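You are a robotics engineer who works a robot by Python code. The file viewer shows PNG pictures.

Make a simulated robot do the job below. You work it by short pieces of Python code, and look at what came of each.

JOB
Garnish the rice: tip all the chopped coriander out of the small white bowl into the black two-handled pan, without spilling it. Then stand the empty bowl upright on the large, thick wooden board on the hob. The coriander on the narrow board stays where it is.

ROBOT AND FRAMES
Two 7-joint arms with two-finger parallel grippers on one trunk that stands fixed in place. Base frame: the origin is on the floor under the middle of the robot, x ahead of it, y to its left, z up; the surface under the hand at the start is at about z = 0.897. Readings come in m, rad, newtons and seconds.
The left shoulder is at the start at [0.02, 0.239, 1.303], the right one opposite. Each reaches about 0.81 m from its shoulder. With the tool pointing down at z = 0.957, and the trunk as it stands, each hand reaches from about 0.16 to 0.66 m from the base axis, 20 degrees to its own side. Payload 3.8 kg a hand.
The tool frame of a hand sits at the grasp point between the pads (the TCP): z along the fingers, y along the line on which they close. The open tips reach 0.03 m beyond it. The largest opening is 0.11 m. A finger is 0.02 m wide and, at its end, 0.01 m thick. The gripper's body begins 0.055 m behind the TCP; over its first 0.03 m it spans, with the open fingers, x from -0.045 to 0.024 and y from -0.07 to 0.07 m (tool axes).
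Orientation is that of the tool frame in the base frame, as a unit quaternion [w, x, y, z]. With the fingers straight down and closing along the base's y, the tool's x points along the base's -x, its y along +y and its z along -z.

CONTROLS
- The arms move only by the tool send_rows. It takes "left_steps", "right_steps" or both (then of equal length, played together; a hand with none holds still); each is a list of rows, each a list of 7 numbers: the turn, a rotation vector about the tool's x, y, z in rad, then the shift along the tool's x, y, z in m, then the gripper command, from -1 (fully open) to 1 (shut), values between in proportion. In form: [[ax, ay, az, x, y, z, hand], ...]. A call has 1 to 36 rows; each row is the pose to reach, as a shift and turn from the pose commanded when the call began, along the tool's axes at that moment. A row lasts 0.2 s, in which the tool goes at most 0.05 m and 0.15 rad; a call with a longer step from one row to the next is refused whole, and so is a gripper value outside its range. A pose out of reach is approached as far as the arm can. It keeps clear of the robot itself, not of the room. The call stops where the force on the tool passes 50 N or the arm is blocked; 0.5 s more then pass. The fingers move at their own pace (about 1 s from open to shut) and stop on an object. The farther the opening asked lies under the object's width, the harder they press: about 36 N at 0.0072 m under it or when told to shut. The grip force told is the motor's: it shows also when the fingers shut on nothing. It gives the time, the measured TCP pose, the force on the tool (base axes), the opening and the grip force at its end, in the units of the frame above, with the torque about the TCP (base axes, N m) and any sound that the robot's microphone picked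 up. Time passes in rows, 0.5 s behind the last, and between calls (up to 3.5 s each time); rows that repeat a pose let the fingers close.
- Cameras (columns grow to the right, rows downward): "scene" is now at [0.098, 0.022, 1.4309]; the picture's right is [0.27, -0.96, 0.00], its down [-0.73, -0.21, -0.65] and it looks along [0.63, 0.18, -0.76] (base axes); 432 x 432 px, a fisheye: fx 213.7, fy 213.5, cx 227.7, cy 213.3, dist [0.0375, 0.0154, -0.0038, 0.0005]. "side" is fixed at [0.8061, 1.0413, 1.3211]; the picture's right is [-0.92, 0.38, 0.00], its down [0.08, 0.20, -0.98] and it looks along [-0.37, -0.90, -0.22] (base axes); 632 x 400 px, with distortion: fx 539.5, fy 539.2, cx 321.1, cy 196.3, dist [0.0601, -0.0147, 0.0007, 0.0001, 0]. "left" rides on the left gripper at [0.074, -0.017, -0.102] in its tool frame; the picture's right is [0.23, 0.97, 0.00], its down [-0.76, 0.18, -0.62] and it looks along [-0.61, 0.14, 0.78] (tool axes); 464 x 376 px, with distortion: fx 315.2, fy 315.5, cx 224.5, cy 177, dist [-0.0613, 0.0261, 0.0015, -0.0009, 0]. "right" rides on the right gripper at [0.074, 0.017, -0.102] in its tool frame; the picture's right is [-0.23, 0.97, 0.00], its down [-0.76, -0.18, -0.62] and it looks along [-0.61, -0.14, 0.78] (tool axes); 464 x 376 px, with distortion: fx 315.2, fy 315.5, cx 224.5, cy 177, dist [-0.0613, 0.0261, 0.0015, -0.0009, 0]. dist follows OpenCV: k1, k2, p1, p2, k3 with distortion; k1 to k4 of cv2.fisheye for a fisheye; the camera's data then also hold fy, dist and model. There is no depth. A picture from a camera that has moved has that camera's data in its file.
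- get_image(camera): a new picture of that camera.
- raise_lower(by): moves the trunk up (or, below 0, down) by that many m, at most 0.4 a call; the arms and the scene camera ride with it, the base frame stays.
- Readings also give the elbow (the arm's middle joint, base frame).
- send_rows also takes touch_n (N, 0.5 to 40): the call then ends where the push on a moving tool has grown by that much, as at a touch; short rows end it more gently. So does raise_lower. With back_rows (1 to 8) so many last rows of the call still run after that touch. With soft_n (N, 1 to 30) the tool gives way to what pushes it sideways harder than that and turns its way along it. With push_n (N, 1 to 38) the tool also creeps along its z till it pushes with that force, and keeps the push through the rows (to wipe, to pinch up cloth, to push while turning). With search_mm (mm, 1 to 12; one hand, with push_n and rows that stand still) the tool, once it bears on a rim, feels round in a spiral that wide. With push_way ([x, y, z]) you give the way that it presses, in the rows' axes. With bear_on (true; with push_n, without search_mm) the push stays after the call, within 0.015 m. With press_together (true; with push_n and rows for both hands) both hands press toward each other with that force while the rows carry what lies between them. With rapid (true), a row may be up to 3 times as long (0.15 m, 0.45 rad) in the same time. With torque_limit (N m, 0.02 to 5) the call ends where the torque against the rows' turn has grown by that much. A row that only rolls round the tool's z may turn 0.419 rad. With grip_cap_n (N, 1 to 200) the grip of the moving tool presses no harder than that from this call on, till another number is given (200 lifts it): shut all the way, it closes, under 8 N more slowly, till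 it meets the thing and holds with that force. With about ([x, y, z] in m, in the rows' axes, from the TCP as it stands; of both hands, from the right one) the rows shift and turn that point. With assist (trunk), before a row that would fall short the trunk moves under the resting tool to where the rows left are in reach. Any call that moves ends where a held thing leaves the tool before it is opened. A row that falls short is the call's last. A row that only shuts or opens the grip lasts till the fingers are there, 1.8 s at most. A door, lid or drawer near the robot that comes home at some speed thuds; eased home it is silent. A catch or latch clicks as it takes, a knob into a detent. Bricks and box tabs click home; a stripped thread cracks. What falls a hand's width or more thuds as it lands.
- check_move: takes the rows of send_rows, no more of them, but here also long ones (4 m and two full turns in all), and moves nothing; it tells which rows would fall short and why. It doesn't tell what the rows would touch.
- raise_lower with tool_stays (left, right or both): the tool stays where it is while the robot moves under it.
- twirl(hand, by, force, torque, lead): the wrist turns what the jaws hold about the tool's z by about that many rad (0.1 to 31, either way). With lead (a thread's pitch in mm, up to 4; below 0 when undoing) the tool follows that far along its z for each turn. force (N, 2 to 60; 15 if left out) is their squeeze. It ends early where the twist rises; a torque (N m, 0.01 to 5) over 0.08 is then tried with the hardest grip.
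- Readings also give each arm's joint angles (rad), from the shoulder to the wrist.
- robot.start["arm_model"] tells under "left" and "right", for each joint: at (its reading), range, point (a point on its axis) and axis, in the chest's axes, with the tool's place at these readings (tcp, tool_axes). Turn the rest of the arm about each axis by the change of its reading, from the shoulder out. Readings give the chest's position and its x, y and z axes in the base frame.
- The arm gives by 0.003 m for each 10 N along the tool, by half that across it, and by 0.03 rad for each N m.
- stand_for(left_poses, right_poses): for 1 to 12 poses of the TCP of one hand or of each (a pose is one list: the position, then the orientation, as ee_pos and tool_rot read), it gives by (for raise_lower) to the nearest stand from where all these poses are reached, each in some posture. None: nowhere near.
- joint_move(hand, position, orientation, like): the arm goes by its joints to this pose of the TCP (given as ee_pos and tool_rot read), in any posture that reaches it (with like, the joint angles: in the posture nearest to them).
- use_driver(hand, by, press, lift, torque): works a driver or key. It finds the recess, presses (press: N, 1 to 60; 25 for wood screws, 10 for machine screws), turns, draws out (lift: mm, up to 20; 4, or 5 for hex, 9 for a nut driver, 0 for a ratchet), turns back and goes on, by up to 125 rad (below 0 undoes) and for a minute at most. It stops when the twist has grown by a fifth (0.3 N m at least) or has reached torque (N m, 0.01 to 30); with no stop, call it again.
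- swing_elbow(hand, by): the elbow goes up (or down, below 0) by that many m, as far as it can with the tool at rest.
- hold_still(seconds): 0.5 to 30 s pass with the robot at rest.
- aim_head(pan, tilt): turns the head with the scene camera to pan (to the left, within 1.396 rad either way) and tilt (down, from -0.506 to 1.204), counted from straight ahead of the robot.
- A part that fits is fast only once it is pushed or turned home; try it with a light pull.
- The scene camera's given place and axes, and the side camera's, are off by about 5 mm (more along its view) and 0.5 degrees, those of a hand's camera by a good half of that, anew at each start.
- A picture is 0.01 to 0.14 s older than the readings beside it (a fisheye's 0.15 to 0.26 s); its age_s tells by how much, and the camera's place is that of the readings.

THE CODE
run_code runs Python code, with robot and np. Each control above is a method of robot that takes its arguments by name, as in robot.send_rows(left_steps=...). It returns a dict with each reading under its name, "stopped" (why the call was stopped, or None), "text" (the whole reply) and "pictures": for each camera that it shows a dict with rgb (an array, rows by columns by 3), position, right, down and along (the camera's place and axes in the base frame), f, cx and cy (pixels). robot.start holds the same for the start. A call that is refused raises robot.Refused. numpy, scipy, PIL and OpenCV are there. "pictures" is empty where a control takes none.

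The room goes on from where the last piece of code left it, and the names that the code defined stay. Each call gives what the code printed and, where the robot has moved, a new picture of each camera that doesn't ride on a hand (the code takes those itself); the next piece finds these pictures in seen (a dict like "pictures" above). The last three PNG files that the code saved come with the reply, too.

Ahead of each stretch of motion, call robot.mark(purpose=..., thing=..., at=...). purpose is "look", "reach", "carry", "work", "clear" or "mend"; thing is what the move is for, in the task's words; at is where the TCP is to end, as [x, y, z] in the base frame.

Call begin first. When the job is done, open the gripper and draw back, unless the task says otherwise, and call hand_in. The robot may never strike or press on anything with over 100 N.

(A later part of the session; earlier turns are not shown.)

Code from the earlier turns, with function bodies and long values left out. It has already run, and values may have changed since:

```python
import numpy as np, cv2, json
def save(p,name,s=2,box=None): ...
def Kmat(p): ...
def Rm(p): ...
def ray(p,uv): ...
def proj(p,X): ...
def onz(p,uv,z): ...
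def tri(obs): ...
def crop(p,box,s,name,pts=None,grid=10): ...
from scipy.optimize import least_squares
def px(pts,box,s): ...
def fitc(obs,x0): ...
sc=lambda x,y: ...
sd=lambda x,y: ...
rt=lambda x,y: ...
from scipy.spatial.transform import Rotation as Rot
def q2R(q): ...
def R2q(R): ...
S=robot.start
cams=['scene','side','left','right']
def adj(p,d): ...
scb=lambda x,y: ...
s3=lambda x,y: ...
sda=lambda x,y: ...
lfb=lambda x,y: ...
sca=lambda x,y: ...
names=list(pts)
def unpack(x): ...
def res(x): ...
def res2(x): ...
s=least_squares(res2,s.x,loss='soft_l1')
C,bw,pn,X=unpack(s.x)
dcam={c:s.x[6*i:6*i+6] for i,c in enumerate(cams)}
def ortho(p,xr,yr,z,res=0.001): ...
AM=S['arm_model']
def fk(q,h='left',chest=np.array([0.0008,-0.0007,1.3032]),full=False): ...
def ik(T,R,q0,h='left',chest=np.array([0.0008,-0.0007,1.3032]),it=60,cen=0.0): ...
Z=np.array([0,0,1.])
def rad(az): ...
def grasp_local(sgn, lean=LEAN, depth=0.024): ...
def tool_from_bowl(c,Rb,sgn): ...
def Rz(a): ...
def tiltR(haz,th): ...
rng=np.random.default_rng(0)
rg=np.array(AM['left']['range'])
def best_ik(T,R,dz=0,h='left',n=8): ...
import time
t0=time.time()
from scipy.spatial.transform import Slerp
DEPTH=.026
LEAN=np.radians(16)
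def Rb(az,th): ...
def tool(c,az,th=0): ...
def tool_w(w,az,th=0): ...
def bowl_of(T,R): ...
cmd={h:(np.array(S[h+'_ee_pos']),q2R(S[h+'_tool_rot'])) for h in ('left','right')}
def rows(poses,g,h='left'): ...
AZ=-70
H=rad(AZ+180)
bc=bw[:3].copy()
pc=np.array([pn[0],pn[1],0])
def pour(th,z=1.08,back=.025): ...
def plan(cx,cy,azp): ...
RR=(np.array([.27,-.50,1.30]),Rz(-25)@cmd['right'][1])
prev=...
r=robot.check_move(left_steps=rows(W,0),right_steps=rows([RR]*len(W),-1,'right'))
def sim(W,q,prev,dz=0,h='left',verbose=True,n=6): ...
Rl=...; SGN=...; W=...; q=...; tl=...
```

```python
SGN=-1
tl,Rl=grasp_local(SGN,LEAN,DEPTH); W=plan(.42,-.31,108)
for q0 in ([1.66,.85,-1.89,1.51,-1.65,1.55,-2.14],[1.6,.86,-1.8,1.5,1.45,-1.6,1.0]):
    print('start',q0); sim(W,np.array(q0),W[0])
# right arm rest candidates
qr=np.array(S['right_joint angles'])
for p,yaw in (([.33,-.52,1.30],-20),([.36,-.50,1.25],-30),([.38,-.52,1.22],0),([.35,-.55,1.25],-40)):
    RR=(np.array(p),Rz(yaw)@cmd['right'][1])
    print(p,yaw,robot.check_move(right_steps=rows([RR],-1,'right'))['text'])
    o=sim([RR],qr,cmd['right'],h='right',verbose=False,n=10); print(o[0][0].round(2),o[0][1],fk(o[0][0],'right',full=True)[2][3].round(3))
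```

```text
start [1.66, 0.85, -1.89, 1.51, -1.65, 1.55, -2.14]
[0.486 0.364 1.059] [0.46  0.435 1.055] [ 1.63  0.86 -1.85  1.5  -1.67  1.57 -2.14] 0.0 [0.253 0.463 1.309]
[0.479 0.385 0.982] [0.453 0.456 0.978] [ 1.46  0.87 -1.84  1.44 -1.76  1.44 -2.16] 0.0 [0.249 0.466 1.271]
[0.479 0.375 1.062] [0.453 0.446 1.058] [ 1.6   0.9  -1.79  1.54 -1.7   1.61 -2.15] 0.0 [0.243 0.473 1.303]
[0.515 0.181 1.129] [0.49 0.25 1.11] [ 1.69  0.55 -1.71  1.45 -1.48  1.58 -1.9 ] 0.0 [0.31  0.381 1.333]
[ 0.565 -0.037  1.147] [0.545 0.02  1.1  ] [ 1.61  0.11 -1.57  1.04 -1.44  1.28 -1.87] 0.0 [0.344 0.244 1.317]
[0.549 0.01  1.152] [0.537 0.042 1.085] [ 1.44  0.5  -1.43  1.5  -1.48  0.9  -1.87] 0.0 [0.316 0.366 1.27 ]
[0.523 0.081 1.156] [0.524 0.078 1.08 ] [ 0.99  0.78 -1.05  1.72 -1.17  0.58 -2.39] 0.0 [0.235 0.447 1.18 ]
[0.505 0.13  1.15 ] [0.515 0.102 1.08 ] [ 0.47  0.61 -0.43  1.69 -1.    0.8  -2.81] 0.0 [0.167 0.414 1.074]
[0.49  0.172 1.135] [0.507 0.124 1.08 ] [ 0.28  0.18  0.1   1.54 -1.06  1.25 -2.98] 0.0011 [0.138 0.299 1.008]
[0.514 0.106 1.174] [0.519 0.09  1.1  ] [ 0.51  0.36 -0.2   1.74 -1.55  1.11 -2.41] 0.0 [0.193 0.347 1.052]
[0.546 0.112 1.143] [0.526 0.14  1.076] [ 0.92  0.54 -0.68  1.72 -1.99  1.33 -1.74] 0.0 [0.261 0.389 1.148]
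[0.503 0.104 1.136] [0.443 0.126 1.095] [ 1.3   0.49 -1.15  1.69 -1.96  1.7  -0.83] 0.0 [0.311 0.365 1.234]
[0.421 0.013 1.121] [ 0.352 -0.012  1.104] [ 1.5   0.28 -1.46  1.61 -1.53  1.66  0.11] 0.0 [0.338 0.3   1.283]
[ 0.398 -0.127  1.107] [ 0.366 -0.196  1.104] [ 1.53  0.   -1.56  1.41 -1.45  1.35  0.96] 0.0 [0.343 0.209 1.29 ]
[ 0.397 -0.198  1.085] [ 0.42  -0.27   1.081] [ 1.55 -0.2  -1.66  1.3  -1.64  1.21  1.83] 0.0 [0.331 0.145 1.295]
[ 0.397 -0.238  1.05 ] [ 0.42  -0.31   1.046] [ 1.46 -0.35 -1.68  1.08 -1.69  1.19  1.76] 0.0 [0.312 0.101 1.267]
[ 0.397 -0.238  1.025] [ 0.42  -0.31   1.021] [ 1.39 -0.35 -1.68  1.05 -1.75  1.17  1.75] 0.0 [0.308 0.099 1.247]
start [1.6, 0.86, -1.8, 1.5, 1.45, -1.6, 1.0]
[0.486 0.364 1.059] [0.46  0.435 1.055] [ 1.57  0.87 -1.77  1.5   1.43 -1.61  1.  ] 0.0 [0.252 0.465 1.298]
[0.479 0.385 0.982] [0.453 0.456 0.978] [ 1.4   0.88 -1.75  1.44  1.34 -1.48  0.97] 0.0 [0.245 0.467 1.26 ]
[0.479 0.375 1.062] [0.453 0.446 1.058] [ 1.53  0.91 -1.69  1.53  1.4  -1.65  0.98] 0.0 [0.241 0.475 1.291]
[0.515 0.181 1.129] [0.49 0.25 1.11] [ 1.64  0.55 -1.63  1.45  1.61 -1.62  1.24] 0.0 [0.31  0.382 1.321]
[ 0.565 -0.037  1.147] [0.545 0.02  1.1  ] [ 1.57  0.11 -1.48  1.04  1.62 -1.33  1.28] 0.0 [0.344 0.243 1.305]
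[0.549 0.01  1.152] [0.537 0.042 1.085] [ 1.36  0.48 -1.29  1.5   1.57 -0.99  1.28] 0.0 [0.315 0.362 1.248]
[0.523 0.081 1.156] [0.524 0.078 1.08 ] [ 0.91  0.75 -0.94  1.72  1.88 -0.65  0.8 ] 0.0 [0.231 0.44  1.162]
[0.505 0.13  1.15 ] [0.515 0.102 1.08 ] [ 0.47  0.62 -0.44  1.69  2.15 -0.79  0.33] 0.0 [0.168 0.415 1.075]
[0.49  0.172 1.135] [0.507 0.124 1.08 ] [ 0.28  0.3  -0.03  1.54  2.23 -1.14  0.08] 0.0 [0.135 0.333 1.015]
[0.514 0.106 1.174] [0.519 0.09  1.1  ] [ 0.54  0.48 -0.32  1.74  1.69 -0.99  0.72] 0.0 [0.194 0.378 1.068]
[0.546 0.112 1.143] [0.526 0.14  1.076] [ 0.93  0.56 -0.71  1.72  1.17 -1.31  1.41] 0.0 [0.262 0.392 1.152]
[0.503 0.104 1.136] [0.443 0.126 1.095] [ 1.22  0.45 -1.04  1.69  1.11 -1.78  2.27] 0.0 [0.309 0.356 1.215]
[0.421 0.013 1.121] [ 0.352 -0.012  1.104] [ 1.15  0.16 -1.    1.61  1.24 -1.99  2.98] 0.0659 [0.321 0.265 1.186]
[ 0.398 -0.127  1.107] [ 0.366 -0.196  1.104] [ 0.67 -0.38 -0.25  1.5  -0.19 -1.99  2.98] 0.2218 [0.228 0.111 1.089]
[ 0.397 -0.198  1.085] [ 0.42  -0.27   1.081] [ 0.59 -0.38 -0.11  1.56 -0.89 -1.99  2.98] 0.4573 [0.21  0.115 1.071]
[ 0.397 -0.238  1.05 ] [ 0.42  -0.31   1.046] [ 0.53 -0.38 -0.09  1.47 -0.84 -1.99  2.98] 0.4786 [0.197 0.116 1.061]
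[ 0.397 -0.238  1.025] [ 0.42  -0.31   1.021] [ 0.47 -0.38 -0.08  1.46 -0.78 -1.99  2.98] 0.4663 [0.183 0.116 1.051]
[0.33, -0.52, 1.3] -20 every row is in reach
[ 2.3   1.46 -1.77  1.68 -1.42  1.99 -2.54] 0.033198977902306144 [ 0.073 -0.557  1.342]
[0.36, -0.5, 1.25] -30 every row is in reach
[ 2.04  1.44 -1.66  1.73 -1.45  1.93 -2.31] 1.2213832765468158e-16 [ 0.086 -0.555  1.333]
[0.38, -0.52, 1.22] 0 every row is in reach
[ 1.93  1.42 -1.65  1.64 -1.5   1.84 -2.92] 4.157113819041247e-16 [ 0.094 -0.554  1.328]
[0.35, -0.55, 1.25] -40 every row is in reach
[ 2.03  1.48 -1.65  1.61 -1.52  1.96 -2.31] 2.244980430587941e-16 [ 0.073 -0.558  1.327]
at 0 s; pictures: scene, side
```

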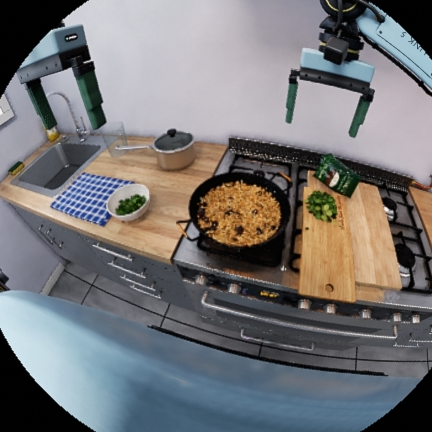

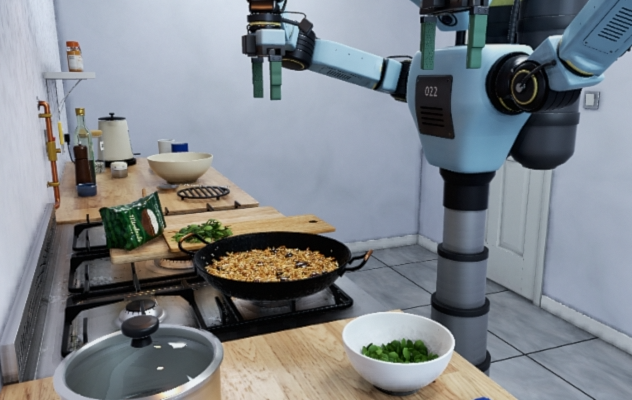

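```python
def sim(W,q,prev,dz=0,h='left',verbose=True,n=6,cen=.05):
    ch=np.array([0.0008,-0.0007,1.3032+dz]); out=[]
    for T,R in W:
        sl=Slerp([0,1],Rot.from_matrix([prev[1],R]))
        for a in np.linspace(1/n,1,n): q,e=ik(prev[0]*(1-a)+T*a,sl(a).as_matrix(),q,h,ch,it=16,cen=cen)
        prev=(T,R); out.append((q,e))
        if verbose: print(T.round(3),q.round(2),round(e,4),fk(q,h,ch,True)[2][3].round(3))
    return out
for AZ in (-70,-85,-100):
    H=rad(AZ+180); W=plan(.42,-.31,108)
    for cen in (0,.02):
        print(AZ,cen); o=sim(W,np.array([1.55,.85,-1.7,1.51,-1.65,1.55,-2.14]),W[0],verbose=False,cen=cen)
        for i in (1,4,6,7,8,10,12,16): print('  ',i,o[i][0].round(2),round(o[i][1],3),fk(o[i][0],full=True)[2][3].round(2))
```

```text
-70 0
   1 [ 1.44  0.87 -1.8   1.44 -1.78  1.46 -2.17] 0.0 [0.25 0.47 1.27]
   4 [ 1.56  0.11 -1.47  1.04 -1.53  1.33 -1.86] 0.0 [0.34 0.24 1.3 ]
   6 [ 0.97  0.78 -1.02  1.72 -1.19  0.6  -2.38] 0.0 [0.23 0.45 1.18]
   7 [ 0.56  0.73 -0.62  1.69 -0.78  0.68 -2.95] 0.0 [0.17 0.44 1.1 ]
   8 [ 0.28  0.21  0.07  1.54 -1.03  1.22 -2.98] 0.006 [0.14 0.31 1.01]
   10 [ 0.88  0.49 -0.61  1.72 -2.03  1.38 -1.77] 0.0 [0.26 0.38 1.14]
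   12 [ 1.19  0.19 -1.06  1.61 -1.84  1.99  0.07] 0.0 [0.33 0.27 1.2 ]
   16 [ 1.08 -0.38 -1.25  1.05 -2.24  1.46  1.61] 0.002 [0.28 0.09 1.17]
-70 0.02
   1 [ 1.45  0.87 -1.82  1.44 -1.77  1.45 -2.17] 0.0 [0.25 0.47 1.27]
   4 [ 1.6   0.11 -1.53  1.04 -1.47  1.3  -1.87] 0.0 [0.34 0.24 1.31]
   6 [ 1.    0.79 -1.07  1.72 -1.16  0.58 -2.4 ] 0.0 [0.24 0.45 1.18]
   7 [ 0.52  0.69 -0.55  1.69 -0.87  0.72 -2.89] 0.0 [0.17 0.43 1.09]
   8 [ 0.28  0.2   0.08  1.54 -1.04  1.23 -2.98] 0.004 [0.14 0.3  1.01]
   10 [ 0.89  0.51 -0.63  1.72 -2.02  1.37 -1.76] 0.0 [0.26 0.38 1.14]
   12 [ 1.26  0.22 -1.14  1.61 -1.77  1.92  0.09] 0.0 [0.33 0.28 1.22]
   16 [ 1.32 -0.35 -1.59  1.05 -1.85  1.24  1.73] 0.0 [0.3  0.1  1.23]
-85 0
   1 [ 1.45  0.95 -1.82  1.61 -1.86  1.42 -2.32] 0.0 [0.23 0.48 1.27]
   4 [ 1.55  0.14 -1.46  1.17 -1.48  1.36 -2.04] 0.0 [0.34 0.26 1.3 ]
   6 [ 0.98  0.68 -0.94  1.52 -0.97  0.94 -2.69] 0.0 [0.25 0.42 1.17]
   7 [ 0.69  0.61 -0.6   1.41 -0.75  1.1  -2.98] 0.003 [0.21 0.41 1.11]
   8 [ 0.5   0.23  0.02  1.21 -0.96  1.52 -2.98] 0.005 [0.2  0.31 1.04]
   10 [ 0.87  0.49 -0.59  1.72 -1.86  1.45 -1.99] 0.0 [0.26 0.37 1.13]
   12 [ 1.22  0.2  -1.09  1.61 -1.82  1.99 -0.19] 0.0 [0.33 0.28 1.2 ]
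   16 [ 1.08 -0.38 -1.25  1.05 -2.24  1.46  1.61] 0.002 [0.28 0.09 1.17]
-85 0.02
   1 [ 1.45  0.94 -1.84  1.61 -1.86  1.42 -2.32] 0.0 [0.23 0.48 1.27]
   4 [ 1.59  0.15 -1.52  1.17 -1.43  1.33 -2.04] 0.0 [0.34 0.26 1.31]
   6 [ 0.98  0.68 -0.95  1.52 -0.97  0.94 -2.69] 0.0 [0.25 0.42 1.17]
   7 [ 0.67  0.6  -0.57  1.41 -0.78  1.11 -2.97] 0.0 [0.21 0.41 1.1 ]
   8 [ 0.5   0.23  0.03  1.21 -0.97  1.53 -2.98] 0.004 [0.2  0.31 1.04]
   10 [ 0.89  0.51 -0.63  1.72 -1.84  1.42 -1.98] 0.0 [0.26 0.38 1.14]
   12 [ 1.3   0.24 -1.2   1.61 -1.73  1.9  -0.17] 0.0 [0.33 0.29 1.23]
   16 [ 1.33 -0.35 -1.6   1.05 -1.83  1.23  1.74] 0.0 [0.31 0.1  1.23]
-100 0
   1 [ 1.45  1.03 -1.85  1.75 -1.94  1.38 -2.49] 0.0 [0.21 0.5  1.27]
   4 [ 1.55  0.19 -1.47  1.31 -1.42  1.39 -2.21] 0.0 [0.34 0.27 1.3 ]
   6 [ 1.06  0.58 -0.98  1.29 -0.84  1.26 -2.89] 0.0 [0.28 0.39 1.18]
   7 [ 0.82  0.42 -0.51  1.07 -0.85  1.54 -2.98] 0.006 [0.26 0.36 1.12]
   8 [ 0.79  0.16  0.1   0.72 -1.1   1.92 -2.98] 0.015 [0.27 0.29 1.1 ]
   10 [ 0.78  0.33 -0.39  1.72 -1.86  1.72 -2.23] 0.0 [0.26 0.33 1.1 ]
   12 [ 1.24  0.21 -1.12  1.61 -1.8   1.99 -0.44] 0.0 [0.33 0.28 1.21]
   16 [ 1.08 -0.38 -1.25  1.05 -2.24  1.46  1.62] 0.002 [0.28 0.09 1.17]
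-100 0.02
   1 [ 1.46  1.03 -1.85  1.75 -1.94  1.37 -2.49] 0.0 [0.21 0.5  1.27]
   4 [ 1.58  0.19 -1.51  1.31 -1.38  1.36 -2.22] 0.0 [0.34 0.27 1.31]
   6 [ 1.05  0.57 -0.95  1.29 -0.86  1.27 -2.88] 0.0 [0.28 0.39 1.18]
   7 [ 0.82  0.42 -0.49  1.07 -0.86  1.55 -2.98] 0.005 [0.26 0.36 1.12]
   8 [ 0.79  0.16  0.1   0.72 -1.1   1.91 -2.98] 0.015 [0.27 0.29 1.1 ]
   10 [ 0.85  0.46 -0.56  1.72 -1.73  1.57 -2.19] 0.0 [0.26 0.37 1.13]
   12 [ 1.31  0.24 -1.22  1.61 -1.72  1.91 -0.43] 0.0 [0.33 0.29 1.23]
   16 [ 1.34 -0.35 -1.61  1.05 -1.82  1.22  1.74] 0.0 [0.31 0.1  1.24]
at 0 s; pictures: none, as the robot has not moved
```

```python
SGN=1; tl,Rl=grasp_local(SGN,LEAN,DEPTH)
def plan(cx,cy,azp):
    G=tool(bc,AZ); W=[(G[0]-.08*G[1][:,2],G[1]),G,tool(bc+[0,-.01,.08],AZ),tool([.49,.25,1.11],AZ,12),pour(35,1.10),pour(60,1.085),pour(90),pour(110),pour(130)]
    F=tool([cx,cy,.953+.068],azp); wf=F[0]-.19*F[1][:,2]
    W+=[pour(100,1.10),tool_w([.47,.22,1.28],AZ-15,60),tool_w([.44,.12,1.32],AZ-50,30),tool_w([.42,.02,1.31],AZ-90,10),tool_w([.40,-.08,1.29],AZ-130,0),tool_w(wf+[0,.04,.06],azp,0),tool_w(wf+[0,0,.025],azp,0),F]
    return W
for AZ in (-75,-85):
    H=rad(AZ+180); W=plan(.42,-.31,108)
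    for cen in (0,.02):
        print(AZ,cen); o=sim(W,np.array([1.65,.85,-1.9,1.51,-1.65,1.55,1.]),W[0],verbose=False,cen=cen)
        for i in (0,1,4,6,7,8,10,12,13,16): print('  ',i,o[i][0].round(2),round(o[i][1],3),fk(o[i][0],full=True)[2][3].round(2),bowl_of(*W[i])[0].round(2))
# joint-space line from the start to the approach pose
AZ=-80; H=rad(AZ+180); G=tool(bc,AZ)
A=(G[0]-.17*G[1][:,2]+[0,.02,0],G[1])
qa,e=ik(*A,np.array([1.65,.85,-1.9,1.51,-1.65,1.55,1.]),cen=.02); print(A[0],qa.round(2),e)
q0=np.array(S['left_joint angles'])
for a in np.linspace(0,1,9):
    t,R,p,_=fk(q0*(1-a)+qa*a,full=True); print(t.round(3),R[:,2].round(2),p[3].round(2))
```

```text
-75 0
   0 [ 1.67  0.88 -1.9   1.57 -1.67  1.54  0.96] 0.0 [0.25 0.47 1.32] [0.46 0.43 1.06]
   1 [ 1.53  0.88 -1.95  1.5  -1.75  1.38  0.94] 0.0 [0.25 0.47 1.28] [0.45 0.46 0.98]
   4 [ 1.62  0.12 -1.57  1.09 -1.42  1.28  1.21] 0.0 [0.34 0.25 1.32] [0.54 0.02 1.1 ]
   6 [ 1.02  0.77 -1.08  1.66 -1.02  0.66  0.59] 0.0 [0.24 0.44 1.18] [0.52 0.08 1.08]
   7 [ 0.65  0.75 -0.71  1.6  -0.65  0.78  0.1 ] 0.0 [0.19 0.44 1.12] [0.52 0.1  1.08]
   8 [ 0.44  0.61 -0.47  1.44 -0.4   1.04 -0.2 ] 0.0 [0.16 0.41 1.07] [0.51 0.12 1.08]
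   10 [ 1.34  0.76 -1.32  1.72 -1.23  1.08  0.83] 0.0 [0.27 0.44 1.25] [0.47 0.12 1.08]
   12 [ 1.61  0.31 -1.6   1.7  -1.64  1.56  0.08] 0.0 [0.34 0.31 1.32] [0.51 0.04 1.1 ]
   13 [ 1.59  0.01 -1.63  1.5  -1.79  1.37 -0.5 ] 0.0 [0.34 0.21 1.31] [ 0.52 -0.13  1.1 ]
   16 [ 1.4  -0.35 -1.69  1.05 -1.73  1.16 -1.39] 0.0 [0.31 0.1  1.25] [ 0.42 -0.31  1.02]
-75 0.02
   0 [ 1.65  0.88 -1.87  1.57 -1.68  1.56  0.96] 0.0 [0.25 0.47 1.31] [0.46 0.43 1.06]
   1 [ 1.49  0.89 -1.88  1.5  -1.78  1.41  0.93] 0.0 [0.24 0.47 1.28] [0.45 0.46 0.98]
   4 [ 1.6   0.12 -1.54  1.09 -1.45  1.3   1.22] 0.0 [0.34 0.25 1.31] [0.54 0.02 1.1 ]
   6 [ 1.    0.76 -1.05  1.66 -1.04  0.68  0.61] 0.0 [0.24 0.44 1.18] [0.52 0.08 1.08]
   7 [ 0.64  0.74 -0.69  1.6  -0.68  0.79  0.12] 0.0 [0.19 0.44 1.11] [0.52 0.1  1.08]
   8 [ 0.43  0.59 -0.45  1.44 -0.42  1.05 -0.19] 0.0 [0.16 0.41 1.06] [0.51 0.12 1.08]
   10 [ 1.32  0.76 -1.3   1.72 -1.25  1.09  0.83] 0.0 [0.27 0.44 1.25] [0.47 0.12 1.08]
   12 [ 1.65  0.31 -1.64  1.7  -1.61  1.52  0.08] 0.0 [0.34 0.31 1.33] [0.51 0.04 1.1 ]
   13 [ 1.64  0.01 -1.69  1.5  -1.74  1.32 -0.49] 0.0 [0.34 0.21 1.32] [ 0.52 -0.13  1.1 ]
   16 [ 1.41 -0.36 -1.7   1.05 -1.72  1.15 -1.39] 0.0 [0.31 0.1  1.25] [ 0.42 -0.31  1.02]
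-85 0
   0 [ 1.68  0.93 -1.92  1.7  -1.72  1.52  0.86] 0.0 [0.23 0.48 1.32] [0.45 0.43 1.06]
   1 [ 1.55  0.93 -1.97  1.61 -1.81  1.36  0.84] 0.0 [0.24 0.48 1.29] [0.45 0.46 0.98]
   4 [ 1.62  0.15 -1.57  1.18 -1.38  1.3   1.1 ] 0.0 [0.34 0.26 1.32] [0.52 0.01 1.1 ]
   6 [ 1.04  0.71 -1.05  1.52 -0.88  0.89  0.41] 0.0 [0.25 0.43 1.18] [0.52 0.08 1.08]
   7 [ 0.77  0.7  -0.79  1.41 -0.57  1.03  0.05] 0.0 [0.22 0.43 1.13] [0.52 0.1  1.08]
   8 [ 0.62  0.59 -0.61  1.21 -0.34  1.28 -0.18] 0.0 [0.2  0.4  1.09] [0.51 0.12 1.08]
   10 [ 1.31  0.76 -1.29  1.72 -1.16  1.18  0.67] 0.0 [0.27 0.44 1.25] [0.45 0.12 1.08]
   12 [ 1.58  0.31 -1.56  1.7  -1.66  1.57 -0.1 ] 0.0 [0.34 0.31 1.31] [0.51 0.03 1.1 ]
   13 [ 1.55  0.02 -1.59  1.5  -1.8   1.37 -0.68] 0.0 [0.34 0.21 1.3 ] [ 0.5  -0.15  1.1 ]
   16 [ 1.38 -0.35 -1.67  1.05 -1.76  1.18 -1.39] 0.0 [0.31 0.1  1.25] [ 0.42 -0.31  1.02]
-85 0.02
   0 [ 1.66  0.94 -1.88  1.7  -1.74  1.54  0.86] 0.0 [0.23 0.48 1.31] [0.45 0.43 1.06]
   1 [ 1.49  0.94 -1.89  1.61 -1.84  1.39  0.83] 0.0 [0.23 0.48 1.28] [0.45 0.46 0.98]
   4 [ 1.59  0.15 -1.53  1.18 -1.42  1.32  1.1 ] 0.0 [0.34 0.26 1.31] [0.52 0.01 1.1 ]
   6 [ 1.02  0.7  -1.01  1.52 -0.91  0.91  0.42] 0.0 [0.25 0.43 1.18] [0.52 0.08 1.08]
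   7 [ 0.76  0.69 -0.76  1.41 -0.6   1.04  0.06] 0.0 [0.22 0.43 1.13] [0.52 0.1  1.08]
   8 [ 0.61  0.58 -0.59  1.21 -0.36  1.28 -0.17] 0.0 [0.2  0.4  1.09] [0.51 0.12 1.08]
   10 [ 1.3   0.75 -1.27  1.72 -1.17  1.19  0.68] 0.0 [0.27 0.44 1.24] [0.45 0.12 1.08]
   12 [ 1.63  0.31 -1.63  1.7  -1.62  1.52 -0.09] 0.0 [0.34 0.31 1.32] [0.51 0.03 1.1 ]
   13 [ 1.62  0.01 -1.66  1.5  -1.74  1.31 -0.66] 0.0 [0.34 0.21 1.31] [ 0.5  -0.15  1.1 ]
   16 [ 1.41 -0.35 -1.7   1.05 -1.72  1.16 -1.39] 0.0 [0.31 0.1  1.25] [ 0.42 -0.31  1.02]
[0.47410822 0.35559003 1.14574062] [ 1.83  0.9  -1.86  1.63 -1.6   1.69  0.87] 1.938918759134705e-16
[0.287 0.309 1.361] [ 0. -0. -1.] [0.06 0.5  1.49]
[0.295 0.378 1.344] [ 0.06 -0.1  -0.99] [0.03 0.53 1.45]
[0.302 0.426 1.305] [ 0.09 -0.21 -0.97] [0.01 0.55 1.4 ]
[0.319 0.445 1.254] [ 0.07 -0.29 -0.95] [0.03 0.56 1.34]
[0.346 0.435 1.203] [ 0.03 -0.34 -0.94] [0.06 0.56 1.3 ]
[0.379 0.407 1.163] [-0.04 -0.32 -0.95] [0.11 0.55 1.28]
[0.412 0.374 1.138] [-0.09 -0.2  -0.97] [0.16 0.53 1.28]
[0.443 0.353 1.131] [-0.1  -0.   -0.99] [0.2  0.5  1.31]
[0.474 0.356 1.146] [-0.05  0.27 -0.96] [0.24 0.47 1.35]
at 0 s; pictures: none, as the robot has not moved
```

```python
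AZ=-78; H=rad(AZ+180); G=tool(bc,AZ)
A=(G[0]-.115*G[1][:,2],G[1])
qa,e=ik(*A,np.array([1.75,.88,-1.9,1.55,-1.65,1.55,.9]),cen=.02); print(A[0],qa.round(2),e)
robot.mark(purpose='reach',thing='small white bowl',at=[float(v) for v in G[0]])
r=robot.joint_move(hand='left',position=[float(v) for v in A[0]],orientation=[float(v) for v in R2q(A[1])],like=[float(v) for v in qa])
print(r['text'])
cmd['left']=A
L1=robot.get_image(camera='left')['pictures']['left']
L1a=adj(L1,dcam['left'])
circ=lambda c,r_,n=72:np.array([np.array(c)+r_*rad(a) for a in np.linspace(0,360,n,endpoint=False)])
crop(L1,(0,0,464,376),3,'a.png',pts=proj(L1a,circ(bc,bw[3])),grid=20)
```

```text
[0.47515221 0.35123441 1.09287123] [ 1.73  0.88 -1.89  1.62 -1.64  1.6   0.94] 4.756152546107441e-16
time_s: 4.7
left_ee_pos: [0.4747, 0.35, 1.0932]
left_tool_rot: [-0.139, 0.985, 0.104, -0.014]
left_contact_force: [0.3, 0.9, 0.9]
left_ft_torque: [-0.01, 0.0, 0.0]
left_grip_width: 0.11
left_finger_force: 0.0
left_joint angles: [1.707, 0.883, -1.859, 1.621, -1.66, 1.611, 0.941]
left_elbow: [0.2447, 0.4683, 1.3276]
right_ee_pos: [0.4774, -0.049, 1.3046]
right_tool_rot: [0.001, -0.001, 1.0, -0.001]
right_contact_force: [-0.3, 0.8, -0.1]
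right_ft_torque: [-0.01, 0.01, 0.02]
right_grip_width: 0.1101
right_finger_force: 0.0
right_joint angles: [1.82, 0.239, -1.339, 1.3, -1.403, 1.911, -2.025]
right_elbow: [0.3283, -0.2882, 1.3893]
trunk travel left (down, up): [-0.4, 0.17]
chest position: [0.0002, -0.0005, 1.305]
chest axes: [[1.0, 0.0, 0.0], [0.0, 1.0, -0.0001], [0.0, 0.0001, 1.0]]
head pan, tilt: [0.278, 0.857]
at 5 s; pictures: scene, side, a.png
```

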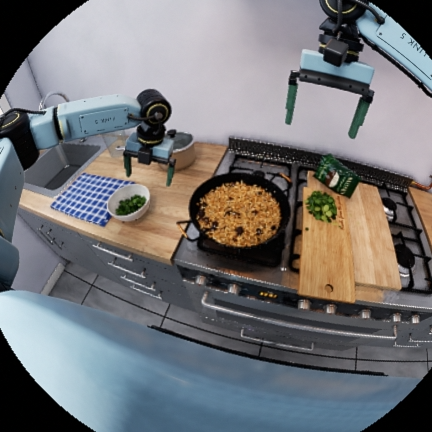

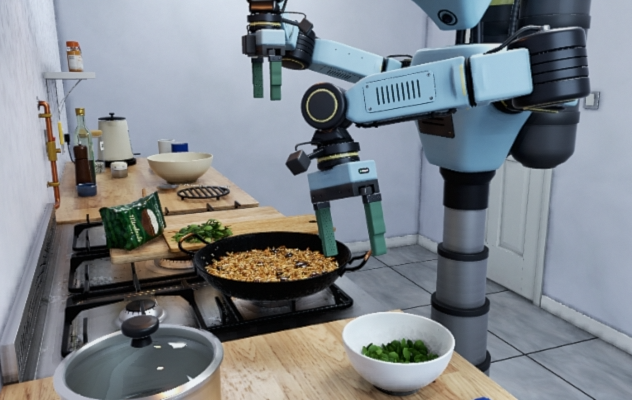

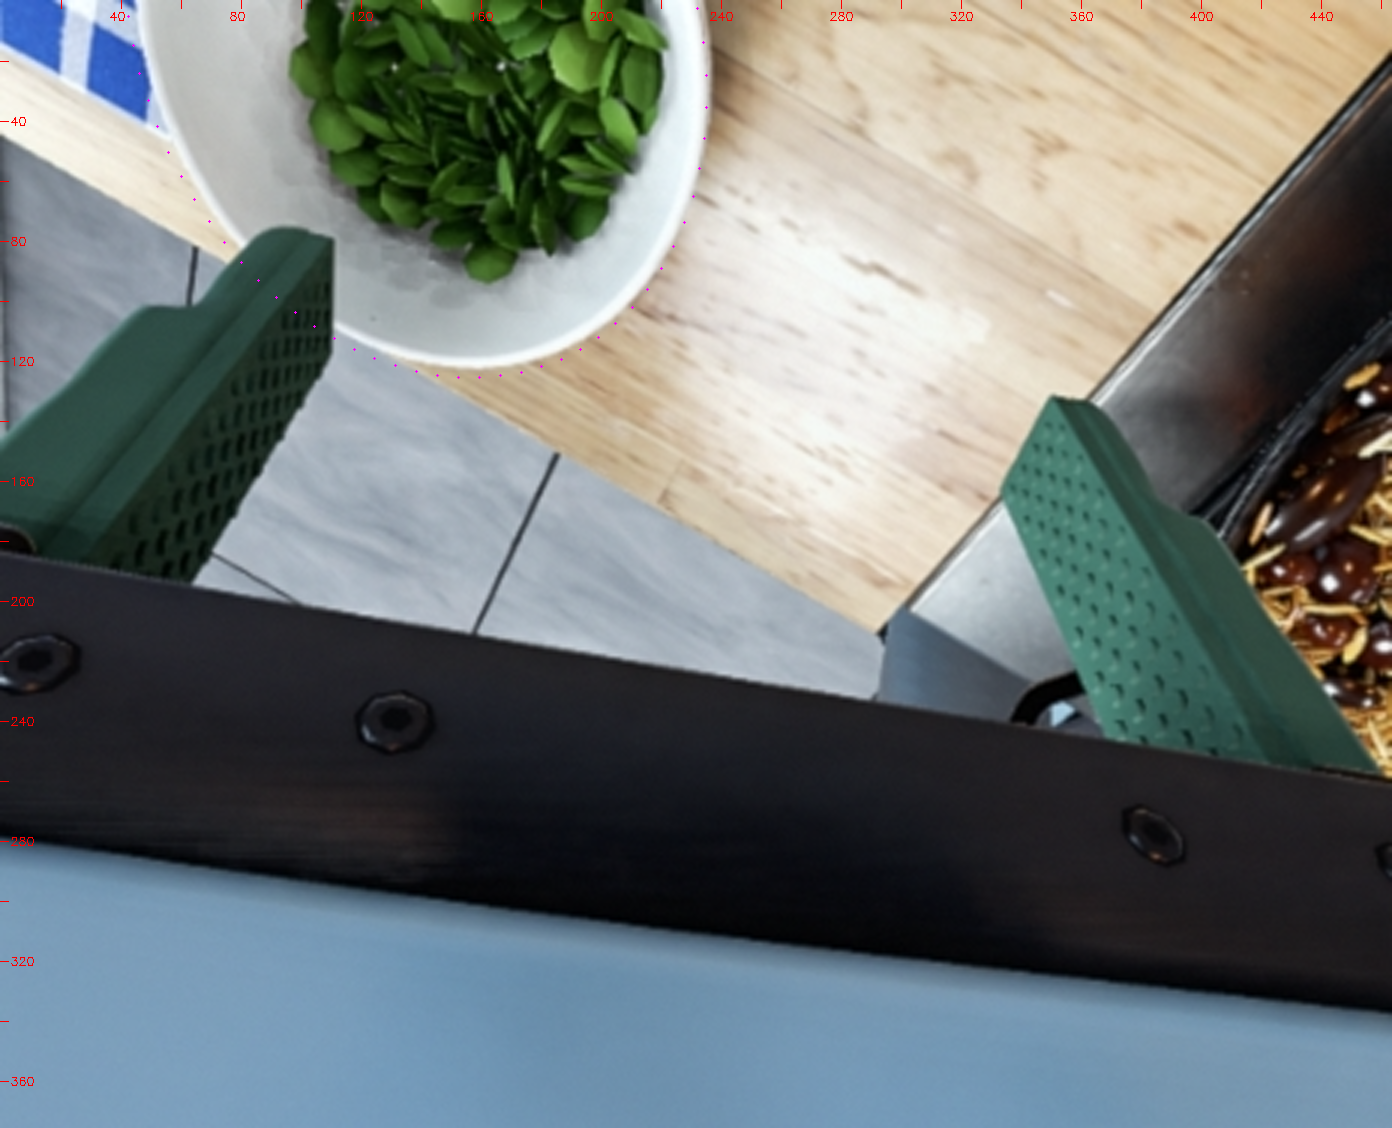

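```python
rimL1=px([(139,10),(152,80),(175,145),(210,205),(242,245),(340,327),(400,356),(470,368),(540,357),(600,325),(655,265),(695,190),(711,100),(705,20)],(0,0),3)
ctrL1=px([(880,633)],(0,0),3)[0]
def res3(x):
    r=list(res(x)[:-1]); C_,b,pn_,X_=unpack(x); c=adj(L1,x[12:18])
    Y=onz(c,rimL1,b[2]); r+=list((np.hypot(Y[:,0]-b[0],Y[:,1]-b[1])-b[3])/.0007)
    return np.array(r)
s=least_squares(res3,s.x,loss='soft_l1')
C,bw,pn,X=unpack(s.x); dcam={c:s.x[6*i:6*i+6] for i,c in enumerate(cams)}
print('bowl',bw.round(4),'pan',pn.round(4),'rms',np.std(s.fun), dcam['left'].round(4))
for n in ('bigNR','bigFL','nNR','nNL','ctr'): print(n,X[names.index(n)].round(4))
L1a=adj(L1,dcam['left'])
print('ctr from L1',onz(L1a,ctrL1,.909), 'raw', onz(L1,ctrL1,.909))
for c in (L1,L1a):
    Y=onz(c,rimL1,bw[2]); s_=least_squares(lambda x:np.hypot(Y[:,0]-x[0],Y[:,1]-x[1])-x[2],[.45,.45,.07]); print(s_.x.round(4))
bc=bw[:3].copy(); pc=np.array([pn[0],pn[1],0])
# leaf edge on the grasp side: where the rays meet the inner wall
dz_=np.array([0,.01,.02,.03,.04,.05,.06]); rr=np.array([.0757,.074,.0705,.067,.0607,.0515,.040])-.003
for uv in px([(668,40),(665,90),(640,160),(610,220),(550,250),(490,283)],(0,0),3):
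    for d in np.arange(.001,.065,.001):
        Y=onz(L1a,uv,bc[2]-d)[0]-bc
        if np.hypot(*Y[:2])>np.interp(d,dz_,rr): break
    print(round(d,3),np.degrees(np.arctan2(Y[1],Y[0])).round())
RR=(np.array([.36,-.53,1.25]),Rz(-30)@cmd['right'][1])
for cx,cy,azp in ((.42,-.31,108),(.42,-.32,108),(.43,-.305,105),(.42,-.30,108)):
    W=plan(cx,cy,azp)
    r=robot.check_move(left_steps=rows(W,0),right_steps=rows([RR]*len(W),-1,'right')); print(cx,cy,r['text'])
```

```text
bowl [0.454  0.4567 0.9771 0.0755] pan [0.5163 0.1006 0.989  0.1479] rms 0.5618030619520638 [ 0.0018 -0.0044 -0.0052 -0.0035  0.0028  0.0033]
bigNR [ 0.3643 -0.409   0.9534]
bigFL [ 0.7978 -0.111   0.9514]
nNR [ 0.3005 -0.2435  0.9636]
nNL [ 0.2994 -0.0957  0.9638]
ctr [0.3273 0.2543 0.9079]
ctr from L1 [[0.3304788  0.25291807 0.909     ]] raw [[0.3354824  0.24951922 0.909     ]]
[0.4595 0.4531 0.0747]
[0.4538 0.4565 0.0752]
0.046 -60.0
0.047 -74.0
0.047 -96.0
0.042 -115.0
0.042 -138.0
0.033 -155.0
0.42 -0.31 every row is in reach
0.42 -0.32 every row is in reach
0.43 -0.305 every row is in reach
0.42 -0.3 every row is in reach
at 5 s; pictures: scene, side
```

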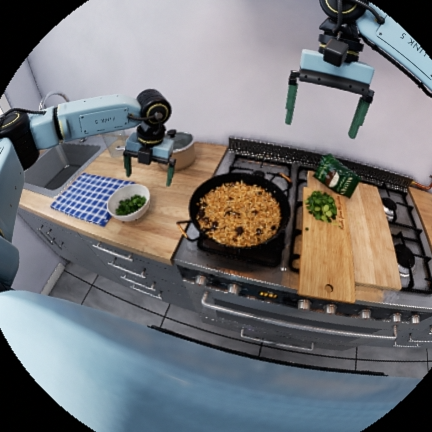

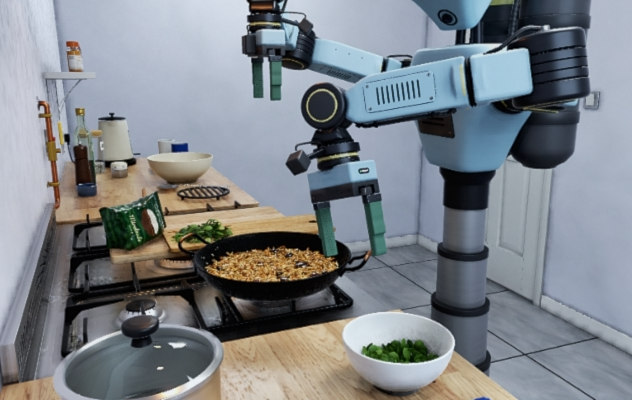

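```python
r0=robot.get_image(camera='left'); Tm=np.array([0.4747, 0.35, 1.0932]); Rmm=q2R([-0.139, 0.985, 0.104, -0.014])
tp=np.array([Tm+Rmm@v for v in ([.01,.055,.03],[-.01,.055,.03],[.01,-.055,.03],[-.01,-.055,.03])])
ob=px([(1052,396),(1002,490),(333,238),(333,350)],(0,0),3)
print((proj(L1,tp)-ob).round(1)); print((proj(L1a,tp)-ob).round(1))
def res4(x):
    c=adj(L1,x[12:18]); return np.r_[res3(x),((proj(c,tp)-ob)/1.5).ravel()]
s=least_squares(res4,s.x,loss='soft_l1')
C,bw,pn,X=unpack(s.x); dcam={c:s.x[6*i:6*i+6] for i,c in enumerate(cams)}
L1a=adj(L1,dcam['left']); print((proj(L1a,tp)-ob).round(1))
print('bowl',bw.round(4),'pan',pn.round(4),'rms',np.std(s.fun), dcam['left'].round(4))
for n in ('bigNR','bigFL','nNR','nNL','ctr'): print(n,X[names.index(n)].round(4))
```

```text
[[ -9.9   2.7]
 [-10.2   3.7]
 [ -3.2   5.5]
 [ -3.6   7.8]]
[[ 1.6 -2.9]
 [ 0.1 -0.9]
 [ 4.2 -3.2]
 [ 3.1  0.5]]
[[ 0.4 -1.3]
 [-1.1  0.8]
 [ 0.8 -1.8]
 [ 0.1  2. ]]
bowl [0.4545 0.4562 0.9763 0.0755] pan [0.5166 0.1001 0.9886 0.1481] rms 0.5783224077131193 [ 0.0002 -0.0078 -0.0061 -0.0019  0.0017  0.0043]
bigNR [ 0.3641 -0.4103  0.9529]
bigFL [ 0.7984 -0.1119  0.9511]
nNR [ 0.3004 -0.2443  0.963 ]
nNL [ 0.2994 -0.0961  0.9633]
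ctr [0.3277 0.2541 0.9073]
at 5 s; pictures: none, as the robot has not moved
```

```python
bc=bw[:3].copy(); pc=np.array([pn[0],pn[1],0])
DEPTH=.028; tl,Rl=grasp_local(SGN,LEAN,DEPTH); G=tool(bc,AZ)
def ease(n): t=np.linspace(0,1,n+1)[1:]; return t*t*(3-2*t)
def line(P0,P1,n,e=True):
    sl=Slerp([0,1],Rot.from_matrix([P0[1],P1[1]]))
    return [(P0[0]*(1-a)+P1[0]*a,sl(a).as_matrix()) for a in (ease(n) if e else np.linspace(0,1,n+1)[1:])]
def gw(w): return 1-2*w/.11
def go(L=None,gl=None,R=None,gr=-1,**kw):
    a={}
    if L is not None: a['left_steps']=rows(L,gl,'left')
    if R is not None: a['right_steps']=rows(R,gr,'right')
    r=robot.send_rows(**a,**kw)
    if L is not None: cmd['left']=L[-1]
    if R is not None: cmd['right']=R[-1]
    print(r['text']); return r
Pp=line(cmd['left'],G,10)
g=[-.5,0,.35]+[gw(.028)]*7
robot.mark(purpose='reach',thing='small white bowl',at=[float(v) for v in G[0]])
r=go(Pp+[G],g+[1]); print(G[0],np.round(R2q(G[1]),3))
L2=robot.get_image(camera='left')['pictures']['left']; L2a=adj(L2,dcam['left'])
crop(L2,(0,0,464,376),2,'a.png',pts=proj(L2a,circ(bc,bw[3])),grid=20)
sd2=robot.get_image(camera='side')['pictures']['side']
crop(sd2,(300,220,480,400),5,'b.png',pts=proj(adj(sd2,dcam['side']),circ(bc,bw[3])))
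```

```text
time_s: 7.5
left_ee_pos: [0.4706, 0.384, 0.9784]
left_tool_rot: [-0.14, 0.984, 0.106, -0.013]
left_contact_force: [-0.8, 0.9, 1.1]
left_ft_torque: [0.14, 0.02, 0.12]
left_grip_width: 0.0116
left_finger_force: 36.0
left_joint angles: [1.506, 0.883, -1.936, 1.513, -1.782, 1.372, 0.913]
left_elbow: [0.2437, 0.4704, 1.2815]
right_ee_pos: [0.4773, -0.049, 1.3049]
right_tool_rot: [0.001, -0.001, 1.0, -0.001]
right_contact_force: [-0.9, 0.4, 0.6]
right_ft_torque: [0.03, 0.01, 0.0]
right_grip_width: 0.1101
right_finger_force: 0.1
right_joint angles: [1.819, 0.241, -1.34, 1.302, -1.405, 1.909, -2.025]
right_elbow: [0.329, -0.2862, 1.3898]
left joints allow a turn about the tool's z of: [3.84, -2.094]
trunk travel left (down, up): [-0.4, 0.17]
chest position: [0.0009, -0.0005, 1.3057]
chest axes: [[1.0, 0.0, 0.0001], [0.0, 1.0, 0.0], [-0.0001, 0.0, 1.0]]
head pan, tilt: [0.278, 0.857]
[0.47010025 0.38282209 0.978244  ] [-0.138  0.985  0.104 -0.015]
at 8 s; pictures: scene, side, a.png, b.png
```

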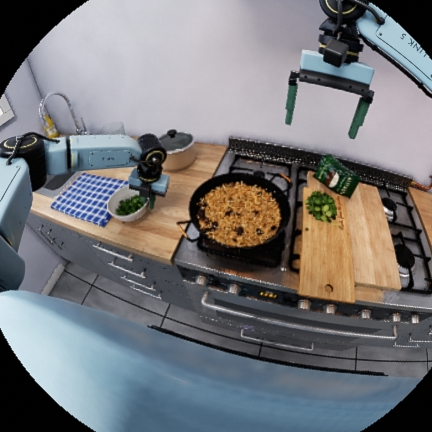

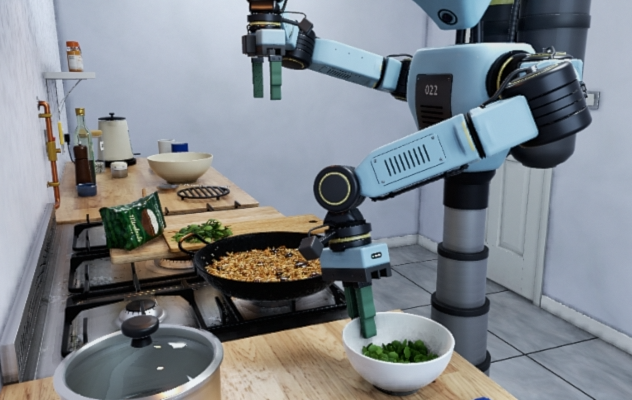

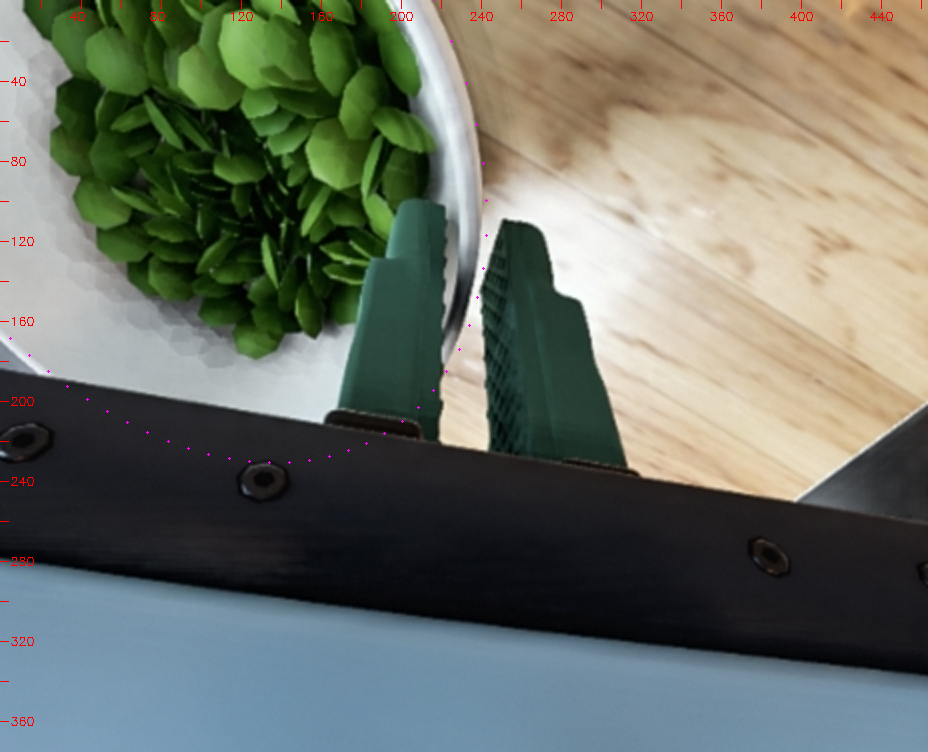

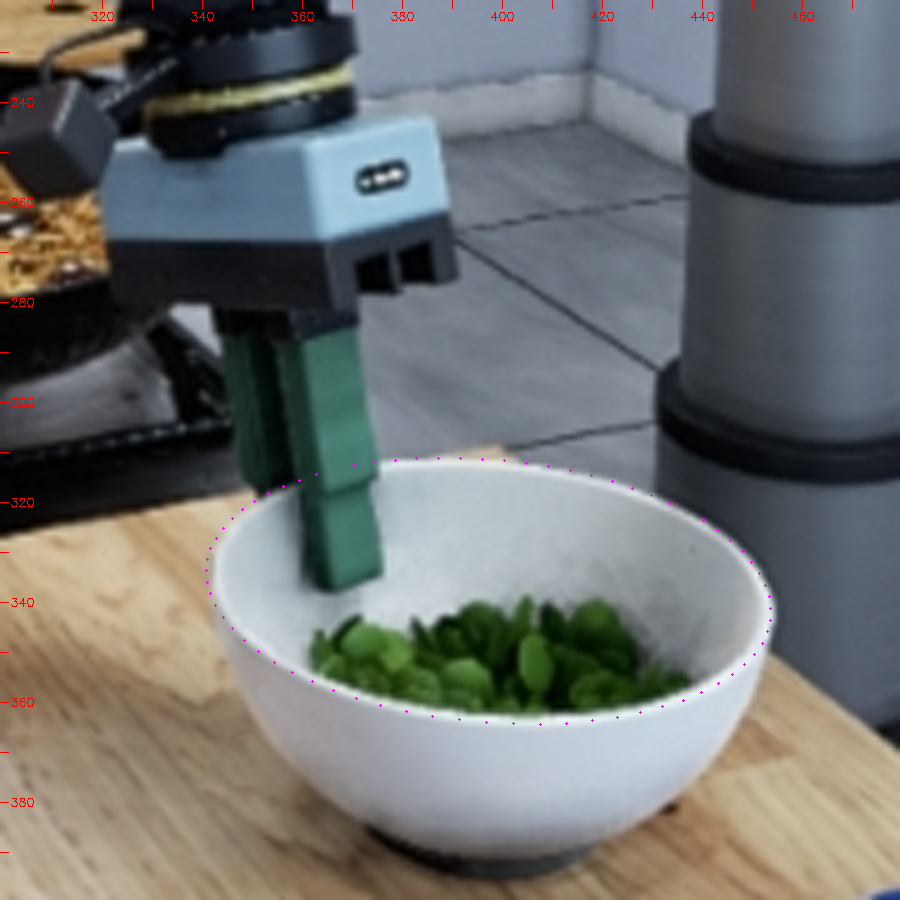

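```python
U=tool(bc+[0.003,-.02,.09],AZ)
a=ease(8)
Pp=[tool(bc+np.array([0.003*t*t,-.02*t*t,.09*t]),AZ) for t in a]
robot.mark(purpose='carry',thing='small white bowl',at=[float(v) for v in U[0]])
r=go(Pp,1)
def snap(tag=''):
    out={}
    for c in ('left','side','scene'):
        p=robot.get_image(camera=c)['pictures'][c]; out[c]=adj(p,dcam[c])
    return out
def rimpts(r,n=72,tl_=None,Rl_=None):
    c,B=bowl_of(np.array(r['left_ee_pos']),q2R(r['left_tool_rot'])); return c+circ([0,0,0],bw[3],n)@B.T
V=snap(); rp=rimpts(r)
crop(V['left'],(0,0,464,376),2,'a.png',pts=proj(V['left'],rp),grid=20)
crop(V['side'],(300,180,480,360),5,'b.png',pts=proj(V['side'],rp))
```

```text
time_s: 10.4
left_ee_pos: [0.4731, 0.3608, 1.0687]
left_tool_rot: [-0.139, 0.985, 0.104, -0.012]
left_contact_force: [-0.4, 0.3, 0.3]
left_ft_torque: [-0.02, 0.0, 0.0]
left_grip_width: 0.0002
left_finger_force: 26.2
left_joint angles: [1.653, 0.901, -1.859, 1.609, -1.702, 1.566, 0.927]
left_elbow: [0.2434, 0.4743, 1.3169]
right_ee_pos: [0.4774, -0.049, 1.3049]
right_tool_rot: [0.001, -0.001, 1.0, -0.001]
right_contact_force: [-0.3, -0.5, 0.4]
right_ft_torque: [0.01, 0.01, 0.01]
right_grip_width: 0.1101
right_finger_force: 0.1
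right_joint angles: [1.819, 0.241, -1.34, 1.302, -1.405, 1.909, -2.025]
right_elbow: [0.329, -0.2862, 1.3898]
left joints allow a turn about the tool's z of: [3.84, -2.094]
trunk travel left (down, up): [-0.4, 0.17]
chest position: [0.001, -0.0005, 1.3057]
chest axes: [[1.0, 0.0, 0.0], [0.0, 1.0, 0.0], [0.0, 0.0, 1.0]]
head pan, tilt: [0.278, 0.857]
at 11 s; pictures: scene, side, a.png, b.png
```

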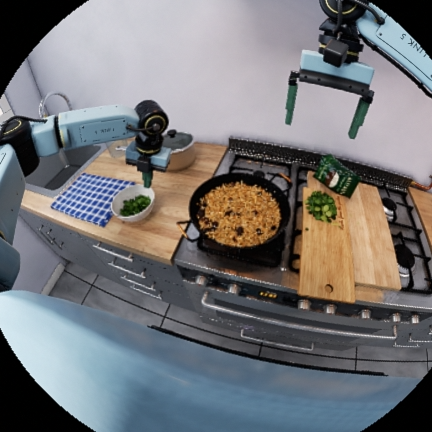

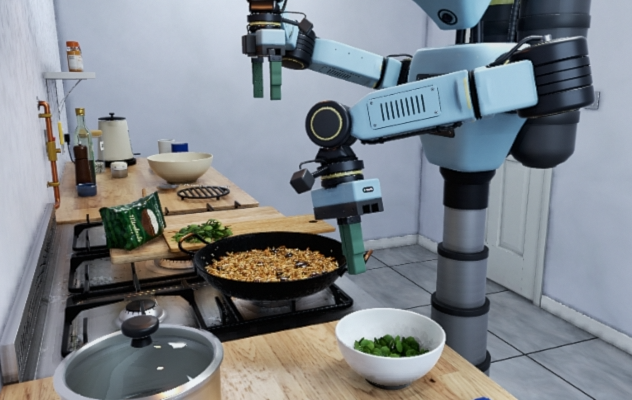

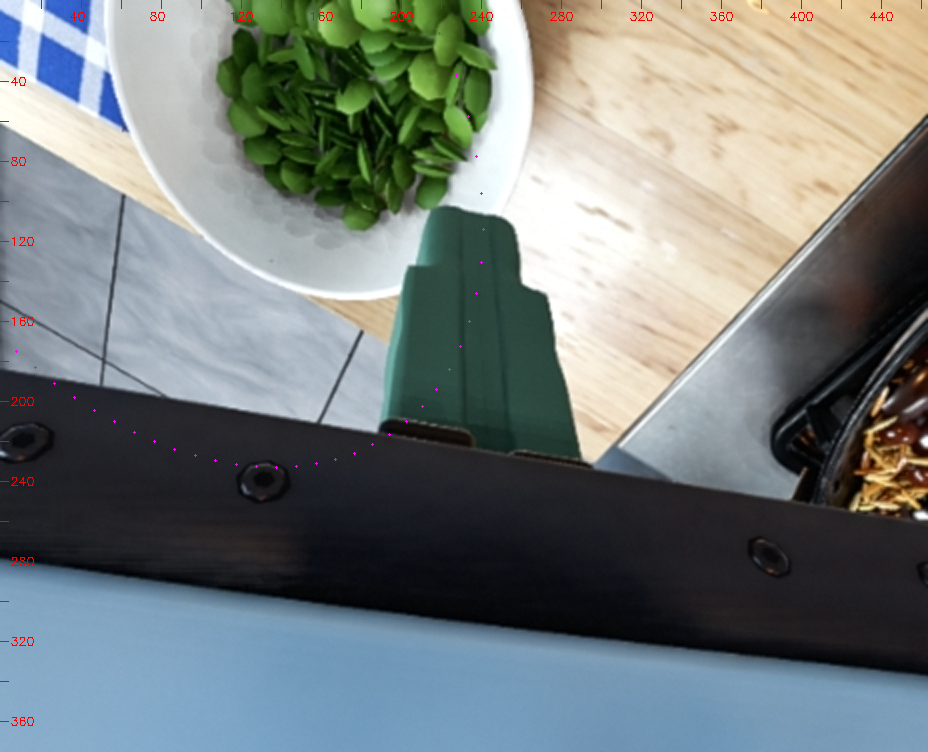

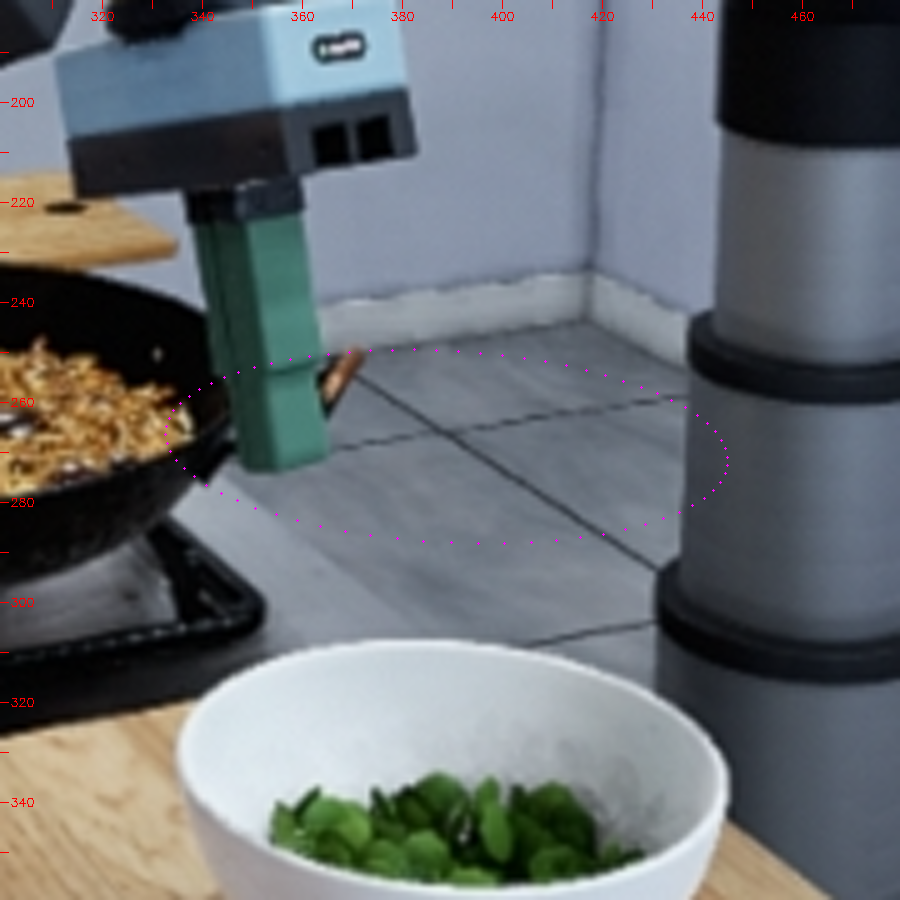

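```python
print(r['stopped'], L2['age_s'], sd2['age_s'], L2['position'])
for i in range(3):
    rr_=robot.get_image(camera='left'); print({k:v for k,v in rr_.items() if k not in('pictures',)})
Tg=np.array([0.4706, 0.384, 0.9784]); Rg=q2R([-0.14, 0.984, 0.106, -0.013])
def fing(T,R,w):
    o=[]
    for sy in (-1,1):
        for x in (-.01,.01):
            for z in np.arange(-.05,.0301,.005): o.append(T+R@[x,sy*w/2,z])
        for x in (-.01,.01): o.append(T+R@[x,sy*(w/2+.01),.03])
    return np.array(o)
crop(L2,(150,60,330,240),6,'a.png',pts=np.vstack([proj(L2a,fing(Tg,Rg,.0116)),proj(L2a,circ(bc,bw[3],180))]),grid=10)
crop(sd2,(330,270,400,350),13,'b.png',pts=proj(adj(sd2,dcam['side']),fing(Tg,Rg,.0116)))
crop(V['side'],(320,290,480,400),7,'c.png')
```

```text
None 0.096 0.074 [0.543  0.3863 1.0816]
{'stopped': None, 'text': 'taken', 'taken': ''}
{'stopped': None, 'text': 'taken', 'taken': ''}
{'stopped': None, 'text': 'taken', 'taken': ''}
at 15 s; pictures: a.png, b.png, c.png
```

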